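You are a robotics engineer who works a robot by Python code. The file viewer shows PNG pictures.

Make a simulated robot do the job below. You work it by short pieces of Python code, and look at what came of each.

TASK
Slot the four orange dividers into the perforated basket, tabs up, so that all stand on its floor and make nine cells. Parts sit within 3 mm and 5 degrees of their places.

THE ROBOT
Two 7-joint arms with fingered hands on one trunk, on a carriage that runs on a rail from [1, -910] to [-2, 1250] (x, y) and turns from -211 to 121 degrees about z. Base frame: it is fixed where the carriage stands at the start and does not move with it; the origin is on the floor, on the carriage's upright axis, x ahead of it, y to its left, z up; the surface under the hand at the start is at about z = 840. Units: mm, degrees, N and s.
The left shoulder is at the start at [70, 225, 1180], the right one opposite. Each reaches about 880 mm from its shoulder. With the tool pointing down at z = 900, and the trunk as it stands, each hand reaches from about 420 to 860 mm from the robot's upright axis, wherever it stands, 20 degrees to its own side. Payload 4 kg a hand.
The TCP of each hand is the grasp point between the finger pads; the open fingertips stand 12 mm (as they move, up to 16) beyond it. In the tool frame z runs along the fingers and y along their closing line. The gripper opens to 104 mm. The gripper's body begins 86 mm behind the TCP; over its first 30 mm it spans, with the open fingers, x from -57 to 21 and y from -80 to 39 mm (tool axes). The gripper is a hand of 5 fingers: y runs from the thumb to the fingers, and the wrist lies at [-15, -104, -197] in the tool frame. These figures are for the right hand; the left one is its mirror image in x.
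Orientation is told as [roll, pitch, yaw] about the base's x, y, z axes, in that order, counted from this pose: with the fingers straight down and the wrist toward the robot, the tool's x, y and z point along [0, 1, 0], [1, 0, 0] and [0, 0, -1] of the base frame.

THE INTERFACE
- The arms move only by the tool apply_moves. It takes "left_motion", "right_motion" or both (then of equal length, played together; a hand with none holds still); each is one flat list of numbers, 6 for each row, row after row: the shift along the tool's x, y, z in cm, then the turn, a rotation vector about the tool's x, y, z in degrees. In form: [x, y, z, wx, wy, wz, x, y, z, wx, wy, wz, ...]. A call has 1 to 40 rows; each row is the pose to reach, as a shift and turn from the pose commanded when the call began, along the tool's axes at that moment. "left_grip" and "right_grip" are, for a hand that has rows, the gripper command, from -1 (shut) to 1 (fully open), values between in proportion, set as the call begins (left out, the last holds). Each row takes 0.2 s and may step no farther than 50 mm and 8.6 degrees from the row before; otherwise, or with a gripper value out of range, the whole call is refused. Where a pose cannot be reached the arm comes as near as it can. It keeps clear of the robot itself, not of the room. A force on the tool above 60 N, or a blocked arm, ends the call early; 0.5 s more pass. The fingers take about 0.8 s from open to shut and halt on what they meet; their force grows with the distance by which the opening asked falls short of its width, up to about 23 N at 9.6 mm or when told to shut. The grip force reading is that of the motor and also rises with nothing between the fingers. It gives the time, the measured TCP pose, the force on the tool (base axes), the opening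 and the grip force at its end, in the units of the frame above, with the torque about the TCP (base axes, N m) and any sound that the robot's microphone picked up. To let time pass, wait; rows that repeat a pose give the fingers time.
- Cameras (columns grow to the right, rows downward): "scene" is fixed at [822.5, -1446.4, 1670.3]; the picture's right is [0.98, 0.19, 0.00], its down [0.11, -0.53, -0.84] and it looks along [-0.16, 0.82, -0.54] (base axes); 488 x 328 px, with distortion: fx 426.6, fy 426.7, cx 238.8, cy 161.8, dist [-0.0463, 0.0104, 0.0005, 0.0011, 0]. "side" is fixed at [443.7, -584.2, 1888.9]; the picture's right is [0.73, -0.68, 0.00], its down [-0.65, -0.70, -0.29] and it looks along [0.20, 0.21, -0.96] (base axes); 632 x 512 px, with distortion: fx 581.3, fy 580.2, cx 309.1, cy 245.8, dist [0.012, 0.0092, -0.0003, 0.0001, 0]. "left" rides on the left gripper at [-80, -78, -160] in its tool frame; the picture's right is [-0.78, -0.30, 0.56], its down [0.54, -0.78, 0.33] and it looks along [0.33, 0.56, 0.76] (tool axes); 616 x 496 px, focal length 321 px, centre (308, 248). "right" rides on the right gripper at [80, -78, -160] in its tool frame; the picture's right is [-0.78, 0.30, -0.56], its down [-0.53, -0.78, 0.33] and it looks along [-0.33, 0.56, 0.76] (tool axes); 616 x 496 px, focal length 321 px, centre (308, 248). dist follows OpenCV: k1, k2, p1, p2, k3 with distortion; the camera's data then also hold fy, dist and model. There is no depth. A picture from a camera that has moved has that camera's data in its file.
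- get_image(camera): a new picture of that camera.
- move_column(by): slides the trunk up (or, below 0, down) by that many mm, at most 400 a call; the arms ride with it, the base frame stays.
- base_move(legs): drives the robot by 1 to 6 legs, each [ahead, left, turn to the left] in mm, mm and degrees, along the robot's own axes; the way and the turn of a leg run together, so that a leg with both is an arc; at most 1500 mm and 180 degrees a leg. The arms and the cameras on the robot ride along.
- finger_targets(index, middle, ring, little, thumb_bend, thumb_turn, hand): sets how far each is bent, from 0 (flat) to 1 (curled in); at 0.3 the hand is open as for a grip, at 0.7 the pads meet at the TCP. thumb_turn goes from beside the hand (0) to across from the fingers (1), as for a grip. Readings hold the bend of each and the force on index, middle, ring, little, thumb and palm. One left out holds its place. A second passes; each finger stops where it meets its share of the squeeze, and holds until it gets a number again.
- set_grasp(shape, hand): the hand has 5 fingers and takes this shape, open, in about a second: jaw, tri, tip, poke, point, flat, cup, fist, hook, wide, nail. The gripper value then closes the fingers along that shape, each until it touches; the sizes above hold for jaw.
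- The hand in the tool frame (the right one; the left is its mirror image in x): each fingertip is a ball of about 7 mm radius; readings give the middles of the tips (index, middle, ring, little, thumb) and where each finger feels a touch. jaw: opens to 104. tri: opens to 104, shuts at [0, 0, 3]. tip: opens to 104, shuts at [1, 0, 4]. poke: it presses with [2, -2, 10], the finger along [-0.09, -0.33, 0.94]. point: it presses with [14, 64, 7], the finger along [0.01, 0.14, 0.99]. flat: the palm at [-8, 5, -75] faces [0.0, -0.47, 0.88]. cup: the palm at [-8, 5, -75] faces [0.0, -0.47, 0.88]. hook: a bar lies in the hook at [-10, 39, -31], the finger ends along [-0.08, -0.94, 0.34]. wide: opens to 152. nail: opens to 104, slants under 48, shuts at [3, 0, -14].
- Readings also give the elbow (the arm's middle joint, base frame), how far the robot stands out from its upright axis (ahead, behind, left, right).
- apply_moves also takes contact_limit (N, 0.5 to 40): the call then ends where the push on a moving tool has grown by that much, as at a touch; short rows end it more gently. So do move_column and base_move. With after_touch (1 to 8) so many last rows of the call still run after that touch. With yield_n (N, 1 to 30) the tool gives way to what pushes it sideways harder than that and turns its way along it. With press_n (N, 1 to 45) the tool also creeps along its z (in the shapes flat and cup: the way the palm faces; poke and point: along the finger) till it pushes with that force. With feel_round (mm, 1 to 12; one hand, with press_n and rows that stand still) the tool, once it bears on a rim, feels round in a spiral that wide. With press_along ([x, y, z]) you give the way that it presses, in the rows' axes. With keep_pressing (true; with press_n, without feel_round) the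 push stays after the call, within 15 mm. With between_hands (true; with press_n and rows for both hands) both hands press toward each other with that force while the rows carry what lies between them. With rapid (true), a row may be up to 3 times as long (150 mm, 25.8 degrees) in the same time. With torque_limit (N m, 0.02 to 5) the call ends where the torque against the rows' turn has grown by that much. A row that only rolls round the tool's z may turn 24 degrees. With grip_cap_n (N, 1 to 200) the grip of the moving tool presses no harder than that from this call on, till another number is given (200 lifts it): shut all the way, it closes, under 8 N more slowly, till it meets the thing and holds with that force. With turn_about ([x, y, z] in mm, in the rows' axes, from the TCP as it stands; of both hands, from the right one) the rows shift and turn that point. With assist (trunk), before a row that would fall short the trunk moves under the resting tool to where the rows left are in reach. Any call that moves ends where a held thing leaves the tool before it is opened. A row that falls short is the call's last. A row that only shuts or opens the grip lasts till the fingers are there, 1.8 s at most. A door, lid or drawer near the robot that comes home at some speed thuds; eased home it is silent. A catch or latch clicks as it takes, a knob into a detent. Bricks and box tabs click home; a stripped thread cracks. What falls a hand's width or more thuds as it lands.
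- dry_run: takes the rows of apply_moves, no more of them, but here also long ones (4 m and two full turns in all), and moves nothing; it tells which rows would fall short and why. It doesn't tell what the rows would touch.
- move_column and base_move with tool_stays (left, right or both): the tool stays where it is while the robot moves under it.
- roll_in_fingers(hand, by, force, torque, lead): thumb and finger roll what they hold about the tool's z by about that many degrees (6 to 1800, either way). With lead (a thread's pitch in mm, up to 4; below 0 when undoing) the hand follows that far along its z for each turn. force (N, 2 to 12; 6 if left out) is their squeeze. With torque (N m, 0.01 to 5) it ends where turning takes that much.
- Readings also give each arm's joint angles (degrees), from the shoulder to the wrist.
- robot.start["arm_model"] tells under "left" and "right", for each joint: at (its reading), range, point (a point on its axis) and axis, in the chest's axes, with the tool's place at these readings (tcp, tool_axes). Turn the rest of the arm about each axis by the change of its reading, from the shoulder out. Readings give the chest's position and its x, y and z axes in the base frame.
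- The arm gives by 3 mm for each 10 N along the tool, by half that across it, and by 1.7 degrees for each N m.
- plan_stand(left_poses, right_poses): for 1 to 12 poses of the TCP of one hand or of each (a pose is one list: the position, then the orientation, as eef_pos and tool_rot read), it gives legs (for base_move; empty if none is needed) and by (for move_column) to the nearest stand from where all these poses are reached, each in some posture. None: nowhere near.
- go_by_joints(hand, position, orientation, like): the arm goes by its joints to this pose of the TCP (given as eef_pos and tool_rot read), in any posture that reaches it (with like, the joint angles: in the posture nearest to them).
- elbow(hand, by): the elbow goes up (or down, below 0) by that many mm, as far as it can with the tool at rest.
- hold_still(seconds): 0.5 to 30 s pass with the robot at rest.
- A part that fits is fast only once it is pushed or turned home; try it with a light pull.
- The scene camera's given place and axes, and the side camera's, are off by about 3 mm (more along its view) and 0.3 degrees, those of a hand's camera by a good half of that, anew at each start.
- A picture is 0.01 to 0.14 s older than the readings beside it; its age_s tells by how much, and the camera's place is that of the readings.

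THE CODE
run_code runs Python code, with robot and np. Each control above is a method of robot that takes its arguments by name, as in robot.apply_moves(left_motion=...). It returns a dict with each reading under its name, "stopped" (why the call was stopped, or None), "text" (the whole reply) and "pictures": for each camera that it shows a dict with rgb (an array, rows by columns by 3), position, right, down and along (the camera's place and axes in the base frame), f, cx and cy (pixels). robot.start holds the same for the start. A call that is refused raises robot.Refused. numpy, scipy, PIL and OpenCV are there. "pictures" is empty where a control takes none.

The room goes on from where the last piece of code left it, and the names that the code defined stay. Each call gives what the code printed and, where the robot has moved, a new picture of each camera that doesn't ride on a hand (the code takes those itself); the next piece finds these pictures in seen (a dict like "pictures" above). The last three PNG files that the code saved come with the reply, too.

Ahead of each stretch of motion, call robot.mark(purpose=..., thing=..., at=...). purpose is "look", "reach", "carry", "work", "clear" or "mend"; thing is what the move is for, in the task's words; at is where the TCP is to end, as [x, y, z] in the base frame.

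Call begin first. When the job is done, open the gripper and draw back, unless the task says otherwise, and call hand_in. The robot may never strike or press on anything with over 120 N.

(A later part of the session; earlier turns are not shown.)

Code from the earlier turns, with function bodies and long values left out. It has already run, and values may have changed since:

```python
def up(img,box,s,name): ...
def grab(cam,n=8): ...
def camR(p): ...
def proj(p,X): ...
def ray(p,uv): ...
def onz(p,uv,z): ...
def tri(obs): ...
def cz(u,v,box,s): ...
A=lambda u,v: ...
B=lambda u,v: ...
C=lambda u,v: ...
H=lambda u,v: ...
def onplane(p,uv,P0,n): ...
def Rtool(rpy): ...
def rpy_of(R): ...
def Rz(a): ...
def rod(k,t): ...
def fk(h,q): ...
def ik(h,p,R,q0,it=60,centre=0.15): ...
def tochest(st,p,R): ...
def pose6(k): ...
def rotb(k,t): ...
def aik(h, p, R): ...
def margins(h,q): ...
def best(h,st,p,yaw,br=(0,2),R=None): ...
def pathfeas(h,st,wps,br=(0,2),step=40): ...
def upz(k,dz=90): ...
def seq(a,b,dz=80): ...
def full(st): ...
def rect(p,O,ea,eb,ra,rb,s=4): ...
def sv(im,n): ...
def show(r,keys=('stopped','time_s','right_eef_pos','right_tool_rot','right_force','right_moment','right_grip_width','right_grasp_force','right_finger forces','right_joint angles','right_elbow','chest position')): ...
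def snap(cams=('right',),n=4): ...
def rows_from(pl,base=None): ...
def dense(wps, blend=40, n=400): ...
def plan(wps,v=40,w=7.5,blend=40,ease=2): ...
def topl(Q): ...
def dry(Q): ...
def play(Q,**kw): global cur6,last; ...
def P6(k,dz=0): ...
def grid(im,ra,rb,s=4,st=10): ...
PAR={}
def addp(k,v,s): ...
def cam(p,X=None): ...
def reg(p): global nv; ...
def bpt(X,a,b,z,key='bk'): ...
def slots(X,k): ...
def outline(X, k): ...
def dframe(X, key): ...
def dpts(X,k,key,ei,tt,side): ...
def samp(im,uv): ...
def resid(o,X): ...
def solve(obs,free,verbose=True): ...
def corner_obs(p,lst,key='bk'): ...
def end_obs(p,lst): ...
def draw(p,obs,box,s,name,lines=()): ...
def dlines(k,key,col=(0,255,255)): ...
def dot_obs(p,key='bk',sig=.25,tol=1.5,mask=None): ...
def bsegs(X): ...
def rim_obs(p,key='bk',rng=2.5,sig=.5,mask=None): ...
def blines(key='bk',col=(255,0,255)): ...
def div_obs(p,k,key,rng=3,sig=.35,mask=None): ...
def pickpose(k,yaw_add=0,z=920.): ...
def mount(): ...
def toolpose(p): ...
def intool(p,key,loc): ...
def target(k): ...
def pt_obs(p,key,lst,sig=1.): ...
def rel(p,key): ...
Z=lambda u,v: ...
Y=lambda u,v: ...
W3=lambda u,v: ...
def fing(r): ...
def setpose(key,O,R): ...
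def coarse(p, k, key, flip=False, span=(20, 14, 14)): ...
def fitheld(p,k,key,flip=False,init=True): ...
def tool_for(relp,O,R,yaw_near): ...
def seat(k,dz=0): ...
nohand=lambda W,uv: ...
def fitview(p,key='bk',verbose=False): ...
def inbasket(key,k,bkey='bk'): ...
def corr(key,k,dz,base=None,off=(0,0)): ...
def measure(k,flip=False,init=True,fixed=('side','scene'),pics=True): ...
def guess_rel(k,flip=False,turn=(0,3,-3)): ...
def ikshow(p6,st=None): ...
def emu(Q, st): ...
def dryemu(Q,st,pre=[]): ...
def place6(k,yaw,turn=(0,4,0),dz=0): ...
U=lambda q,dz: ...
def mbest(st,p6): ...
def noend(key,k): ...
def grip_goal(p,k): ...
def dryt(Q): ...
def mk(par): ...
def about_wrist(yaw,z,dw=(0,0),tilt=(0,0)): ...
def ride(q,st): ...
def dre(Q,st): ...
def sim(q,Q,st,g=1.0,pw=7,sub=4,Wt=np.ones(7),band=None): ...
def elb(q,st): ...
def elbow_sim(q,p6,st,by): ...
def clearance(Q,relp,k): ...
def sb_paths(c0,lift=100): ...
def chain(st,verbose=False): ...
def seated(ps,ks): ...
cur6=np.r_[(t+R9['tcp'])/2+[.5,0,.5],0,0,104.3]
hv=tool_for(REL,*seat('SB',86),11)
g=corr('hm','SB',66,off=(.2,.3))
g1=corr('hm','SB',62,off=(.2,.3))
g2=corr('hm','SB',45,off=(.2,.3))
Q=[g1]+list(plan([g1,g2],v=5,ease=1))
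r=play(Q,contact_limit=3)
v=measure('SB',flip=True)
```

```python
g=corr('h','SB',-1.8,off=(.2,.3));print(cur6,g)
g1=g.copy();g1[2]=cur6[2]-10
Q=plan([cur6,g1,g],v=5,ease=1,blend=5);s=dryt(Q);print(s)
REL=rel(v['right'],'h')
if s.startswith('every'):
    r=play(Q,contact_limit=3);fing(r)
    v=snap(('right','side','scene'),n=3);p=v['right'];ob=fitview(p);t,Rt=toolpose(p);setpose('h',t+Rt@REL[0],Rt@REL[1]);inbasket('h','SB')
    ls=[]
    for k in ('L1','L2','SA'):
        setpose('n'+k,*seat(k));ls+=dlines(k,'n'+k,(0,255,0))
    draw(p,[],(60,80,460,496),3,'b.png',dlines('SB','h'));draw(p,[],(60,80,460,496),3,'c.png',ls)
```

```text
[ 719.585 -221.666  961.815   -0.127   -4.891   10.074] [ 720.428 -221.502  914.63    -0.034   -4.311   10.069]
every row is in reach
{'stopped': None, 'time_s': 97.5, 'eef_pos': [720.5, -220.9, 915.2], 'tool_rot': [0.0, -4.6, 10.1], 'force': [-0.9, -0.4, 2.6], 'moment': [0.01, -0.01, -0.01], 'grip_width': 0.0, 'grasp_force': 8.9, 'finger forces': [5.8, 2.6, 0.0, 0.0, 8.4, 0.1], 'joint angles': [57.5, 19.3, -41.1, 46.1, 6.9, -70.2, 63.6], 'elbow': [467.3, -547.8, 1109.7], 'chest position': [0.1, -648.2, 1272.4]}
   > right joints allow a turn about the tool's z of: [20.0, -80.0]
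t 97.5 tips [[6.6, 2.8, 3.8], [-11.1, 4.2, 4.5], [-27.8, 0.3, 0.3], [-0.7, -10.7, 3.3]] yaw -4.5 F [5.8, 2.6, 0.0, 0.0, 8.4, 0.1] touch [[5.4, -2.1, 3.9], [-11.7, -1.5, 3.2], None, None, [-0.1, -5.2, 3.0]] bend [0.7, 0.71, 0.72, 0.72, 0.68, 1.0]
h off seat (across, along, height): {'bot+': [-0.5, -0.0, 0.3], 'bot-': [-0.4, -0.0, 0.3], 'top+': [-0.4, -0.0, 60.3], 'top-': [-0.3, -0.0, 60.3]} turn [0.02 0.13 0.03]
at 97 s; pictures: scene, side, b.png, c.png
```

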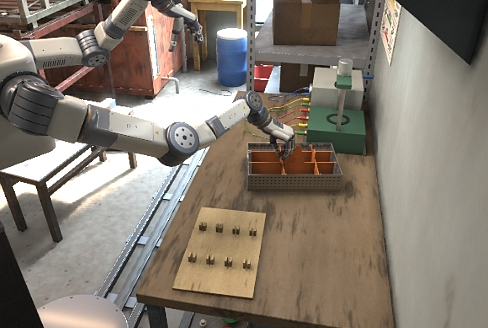

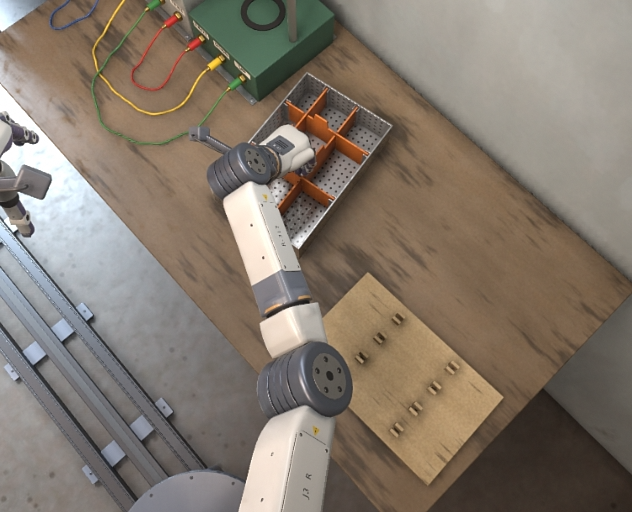

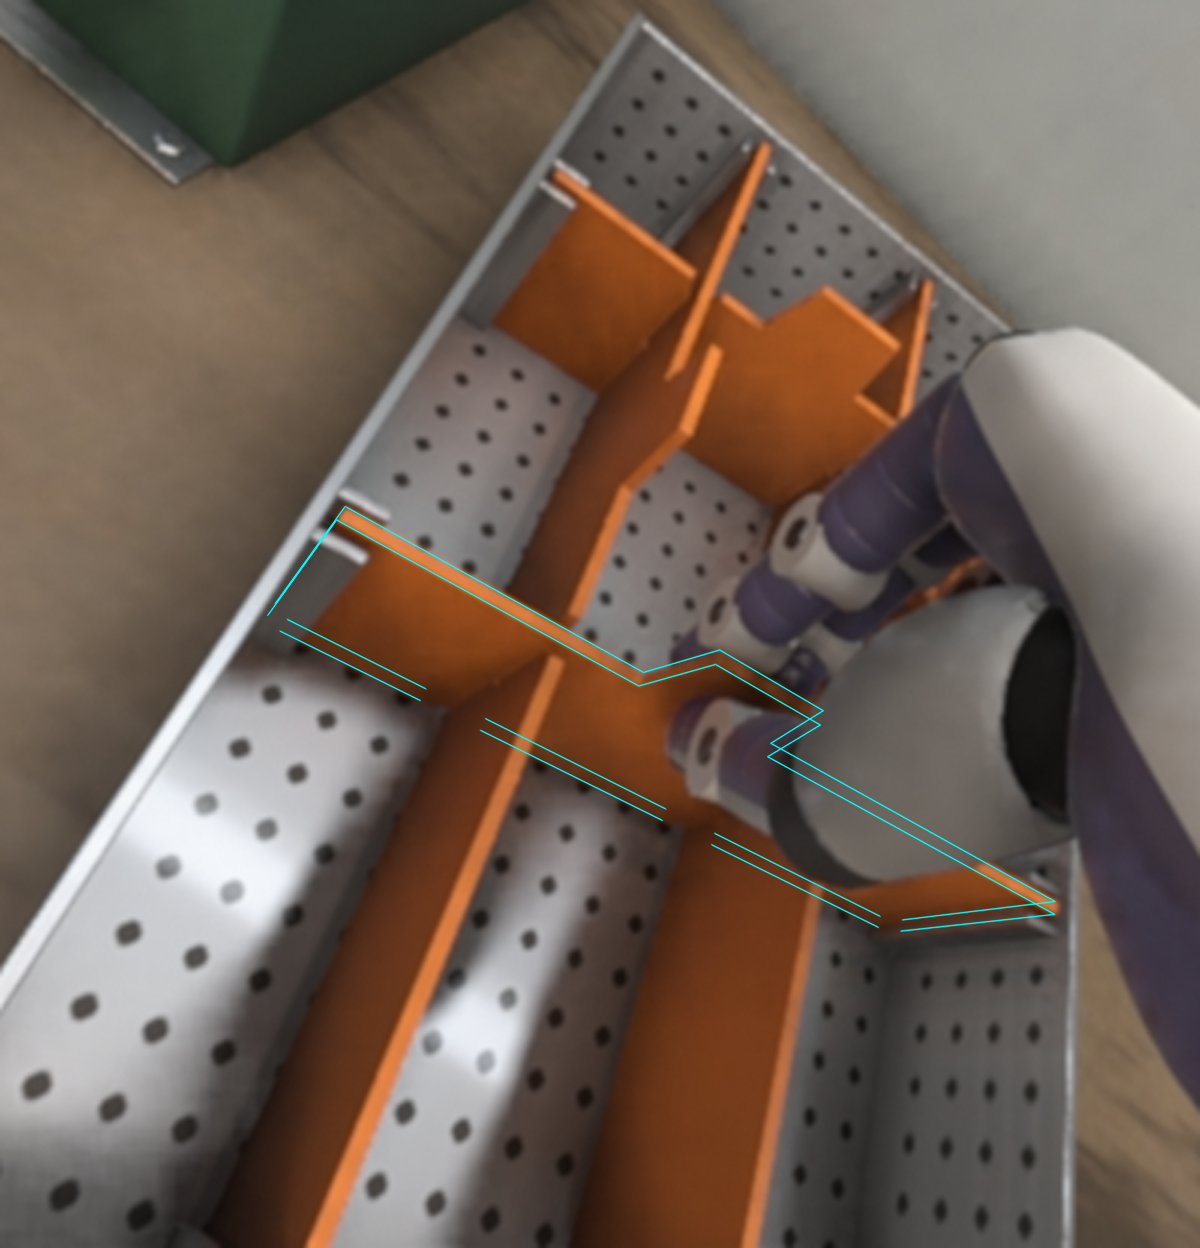

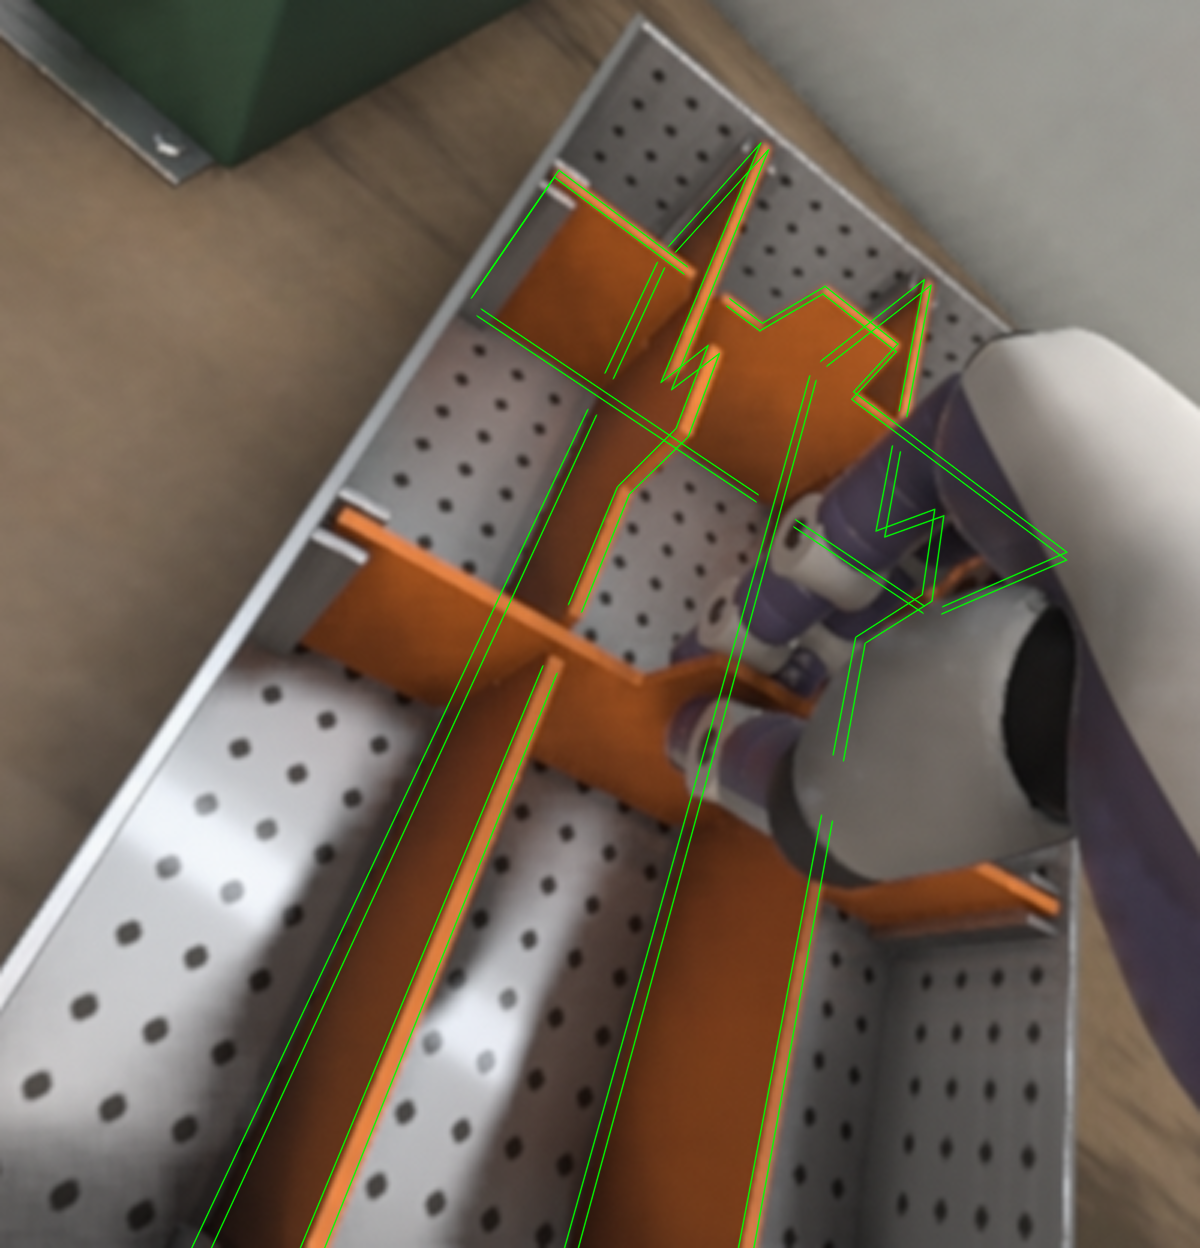

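```python
end=np.array([640,-450,1060,0,0,20.])
robot.mark(purpose='clear',thing='short orange divider with both slots down',at=end[:3].tolist())
r=play([U(cur6,.8)],right_grip=-0.58)
Q=plan([cur6,U(cur6,85),end],v=36,w=6,blend=35,ease=2);s=dryt(Q);print(len(Q),s,Q[:4].round())
if s.startswith('every'):
    n=3
    r=play(Q[:n]);r=play(Q[n:],right_grip=1)
    v=snap(('right','side','scene'),n=6);RF,SF,CF=v['right'],v['side'],v['scene'];fitview(RF,verbose=True)
    seated((RF,SF,CF),('L1','SA','L2','SB'))
    addp('bk2',PAR['bk'],20.);solve([dot_obs(SF,'bk2'),rim_obs(SF,'bk2')],['bk2']);print(PAR['bk'])
    draw(RF,[],(0,0,400,330),3,'b.png');draw(SF,[],(190,55,410,275),5,'a.png');draw(CF,[],(235,125,355,200),9,'c.png')
```

```text
{'stopped': None, 'time_s': 98.9, 'eef_pos': [719.2, -221.2, 914.8], 'tool_rot': [0.0, -4.6, 10.0], 'force': [-0.2, -0.4, 0.3], 'moment': [-0.02, 0.01, -0.01], 'grip_width': 22.2, 'grasp_force': 0.1, 'finger forces': [0.1, 0.0, 0.0, 0.1, 0.0, 0.0], 'joint angles': [57.5, 19.3, -41.1, 46.1, 6.9, -70.2, 63.7], 'elbow': [471.3, -546.1, 1111.1], 'chest position': [0.8, -647.6, 1271.5]}
   > right joints allow a turn about the tool's z of: [30.0, -80.0]
12 every row is in reach [[ 720. -222.  926.   -0.   -4.   10.]
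 [ 720. -222.  948.   -0.   -4.   10.]
 [ 720. -223.  980.   -0.   -4.   10.]
 [ 713. -242. 1004.   -0.   -4.   11.]]
{'stopped': None, 'time_s': 100.1, 'eef_pos': [719.1, -222.0, 978.1], 'tool_rot': [0.0, -4.6, 10.0], 'force': [-0.2, 0.0, 0.1], 'moment': [0.01, -0.02, 0.0], 'grip_width': 21.9, 'grasp_force': 0.0, 'finger forces': [0.0, 0.1, 0.1, 0.0, 0.1, 0.0], 'joint angles': [60.0, 21.6, -39.1, 54.0, 8.4, -78.9, 60.4], 'elbow': [482.0, -551.6, 1125.9], 'chest position': [1.0, -647.5, 1271.5]}
   > right joints allow a turn about the tool's z of: [30.0, -90.0]
{'stopped': None, 'time_s': 102.4, 'eef_pos': [639.7, -450.1, 1058.8], 'tool_rot': [-0.1, -0.2, 20.2], 'force': [0.0, 0.5, 0.8], 'moment': [-0.02, -0.01, 0.01], 'grip_width': 96.7, 'grasp_force': 0.0, 'finger forces': [0.1, 0.1, 0.1, 0.0, 0.1, 0.0], 'joint angles': [31.5, 58.1, -18.5, 114.8, 35.9, -98.5, 58.4], 'elbow': [524.1, -794.7, 1122.3], 'chest position': [0.8, -647.6, 1272.0]}
   > right joints allow a turn about the tool's z of: [110.0, -220.0]
v31 [-0.84  0.19 -0.32  0.04 -0.02 -0.01] +- [0.28 0.26 0.21 0.03 0.04 0.03]
[('right', 'dots', 92, 0.1), ('right', 'rim', 105, 0.12)]
sL1 [ 758.88 -250.37  844.65   -0.25   -0.14  101.38] +- [1.01 0.54 1.37 0.46 0.17 0.15]
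sSA [ 827.72 -214.26  844.85   -0.22    0.66   11.11] +- [0.25 0.4  0.33 0.28 0.17 0.23]
sL2 [ 745.44 -181.79  843.77   -0.17   -0.47  -78.48] +- [0.48 0.28 0.48 0.26 0.11 0.14]
sSB [ 719.25 -236.04  845.63   -0.     -0.88 -168.98] +- [0.29 0.53 0.58 0.37 0.16 0.24]
[('right', 'L1', 27, 0.07), ('right', 'SA', 44, 0.14), ('right', 'L2', 48, 0.1), ('right', 'SB', 41, 0.15), ('side', 'L1', 47, 0.11), ('side', 'SA', 42, 0.12), ('side', 'L2', 54, 0.1), ('side', 'SB', 32, 0.22), ('scene', 'SA', 6, 1.13), ('scene', 'L2', 46, 0.26), ('scene', 'SB', 4, 0.89)]
sL1 off seat (across, along, height): {'bot+': [-0.2, -0.4, 0.4], 'bot-': [0.3, -0.4, 1.7], 'top+': [-0.3, -0.1, 60.4], 'top-': [0.1, -0.1, 61.7]} turn [-0.25 -0.14  0.09]
sSA off seat (across, along, height): {'bot+': [0.3, -0.1, 0.9], 'bot-': [-0.3, -0.1, 1.6], 'top+': [1.0, 0.2, 60.9], 'top-': [0.4, 0.2, 61.6]} turn [-0.22  0.66 -0.18]
sL2 off seat (across, along, height): {'bot+': [-0.5, 0.6, -0.3], 'bot-': [0.7, 0.6, 0.6], 'top+': [-0.9, 0.8, 59.7], 'top-': [0.2, 0.8, 60.6]} turn [-0.17 -0.47  0.23]
sSB off seat (across, along, height): {'bot+': [1.2, 0.2, 2.0], 'bot-': [0.3, 0.2, 2.0], 'top+': [0.3, 0.2, 62.0], 'top-': [-0.6, 0.2, 62.0]} turn [-0.   -0.88 -0.27]
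bk2 [ 754.16 -228.87   11.32] +- [0.04 0.04 0.02]
[('side', 'dots', 156, 0.07), ('side', 'rim', 117, 0.08)]
[ 754.207 -228.884   11.293]
at 105 s; pictures: scene, side, b.png, a.png, c.png
```

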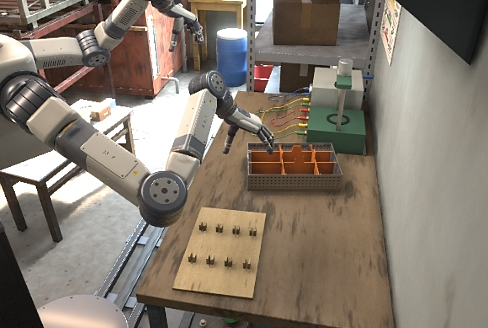

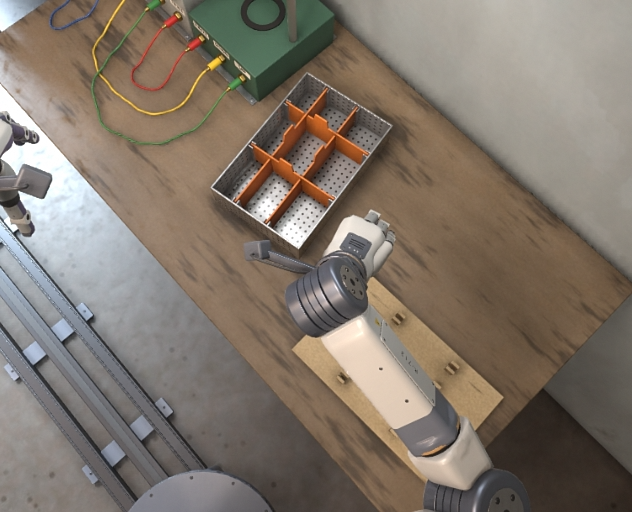

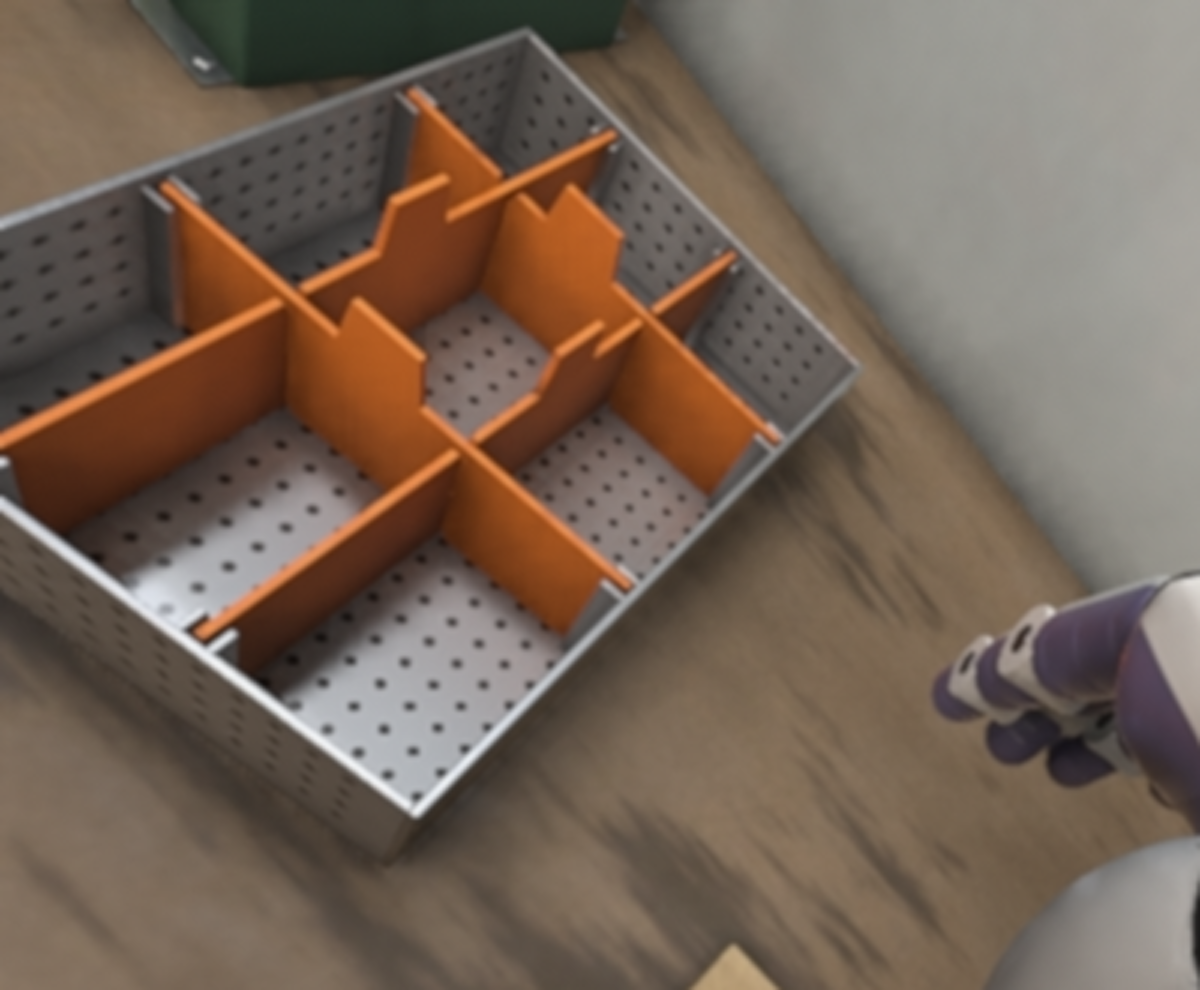

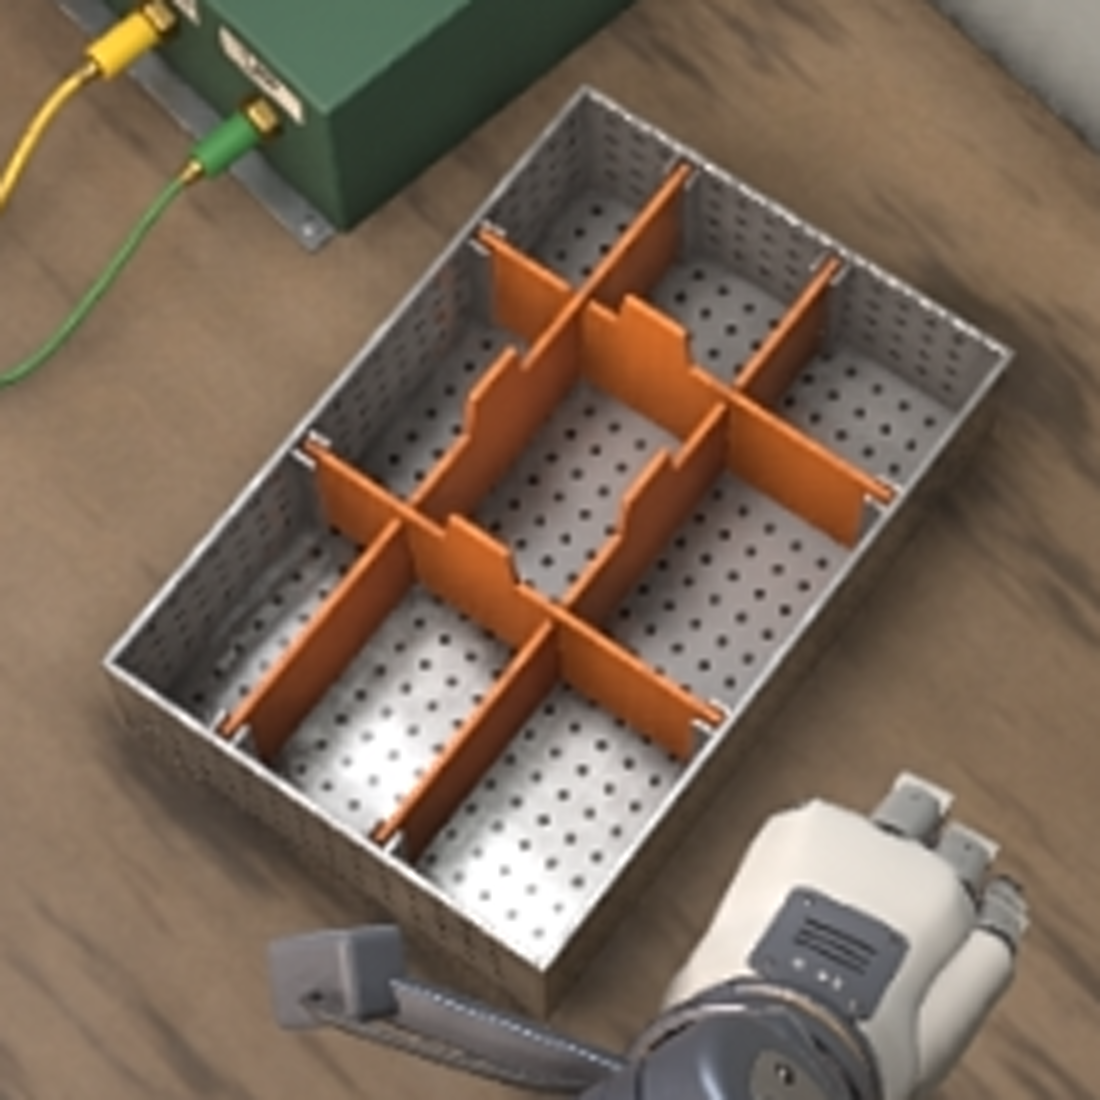

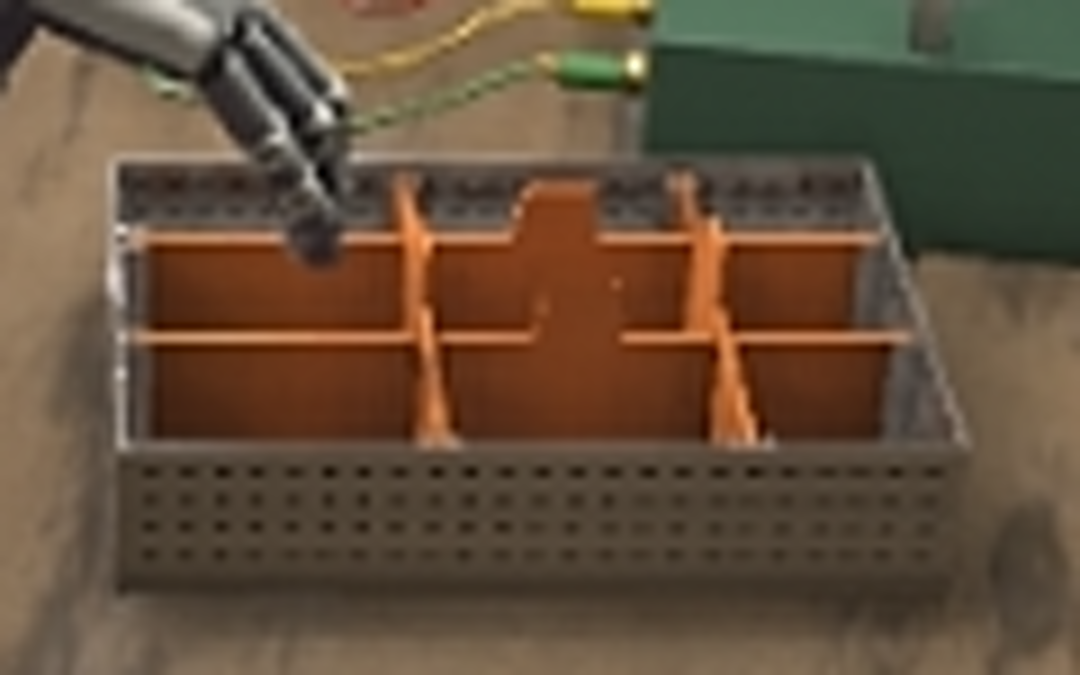

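Request:
hand_in()

```text
Handed in.
```

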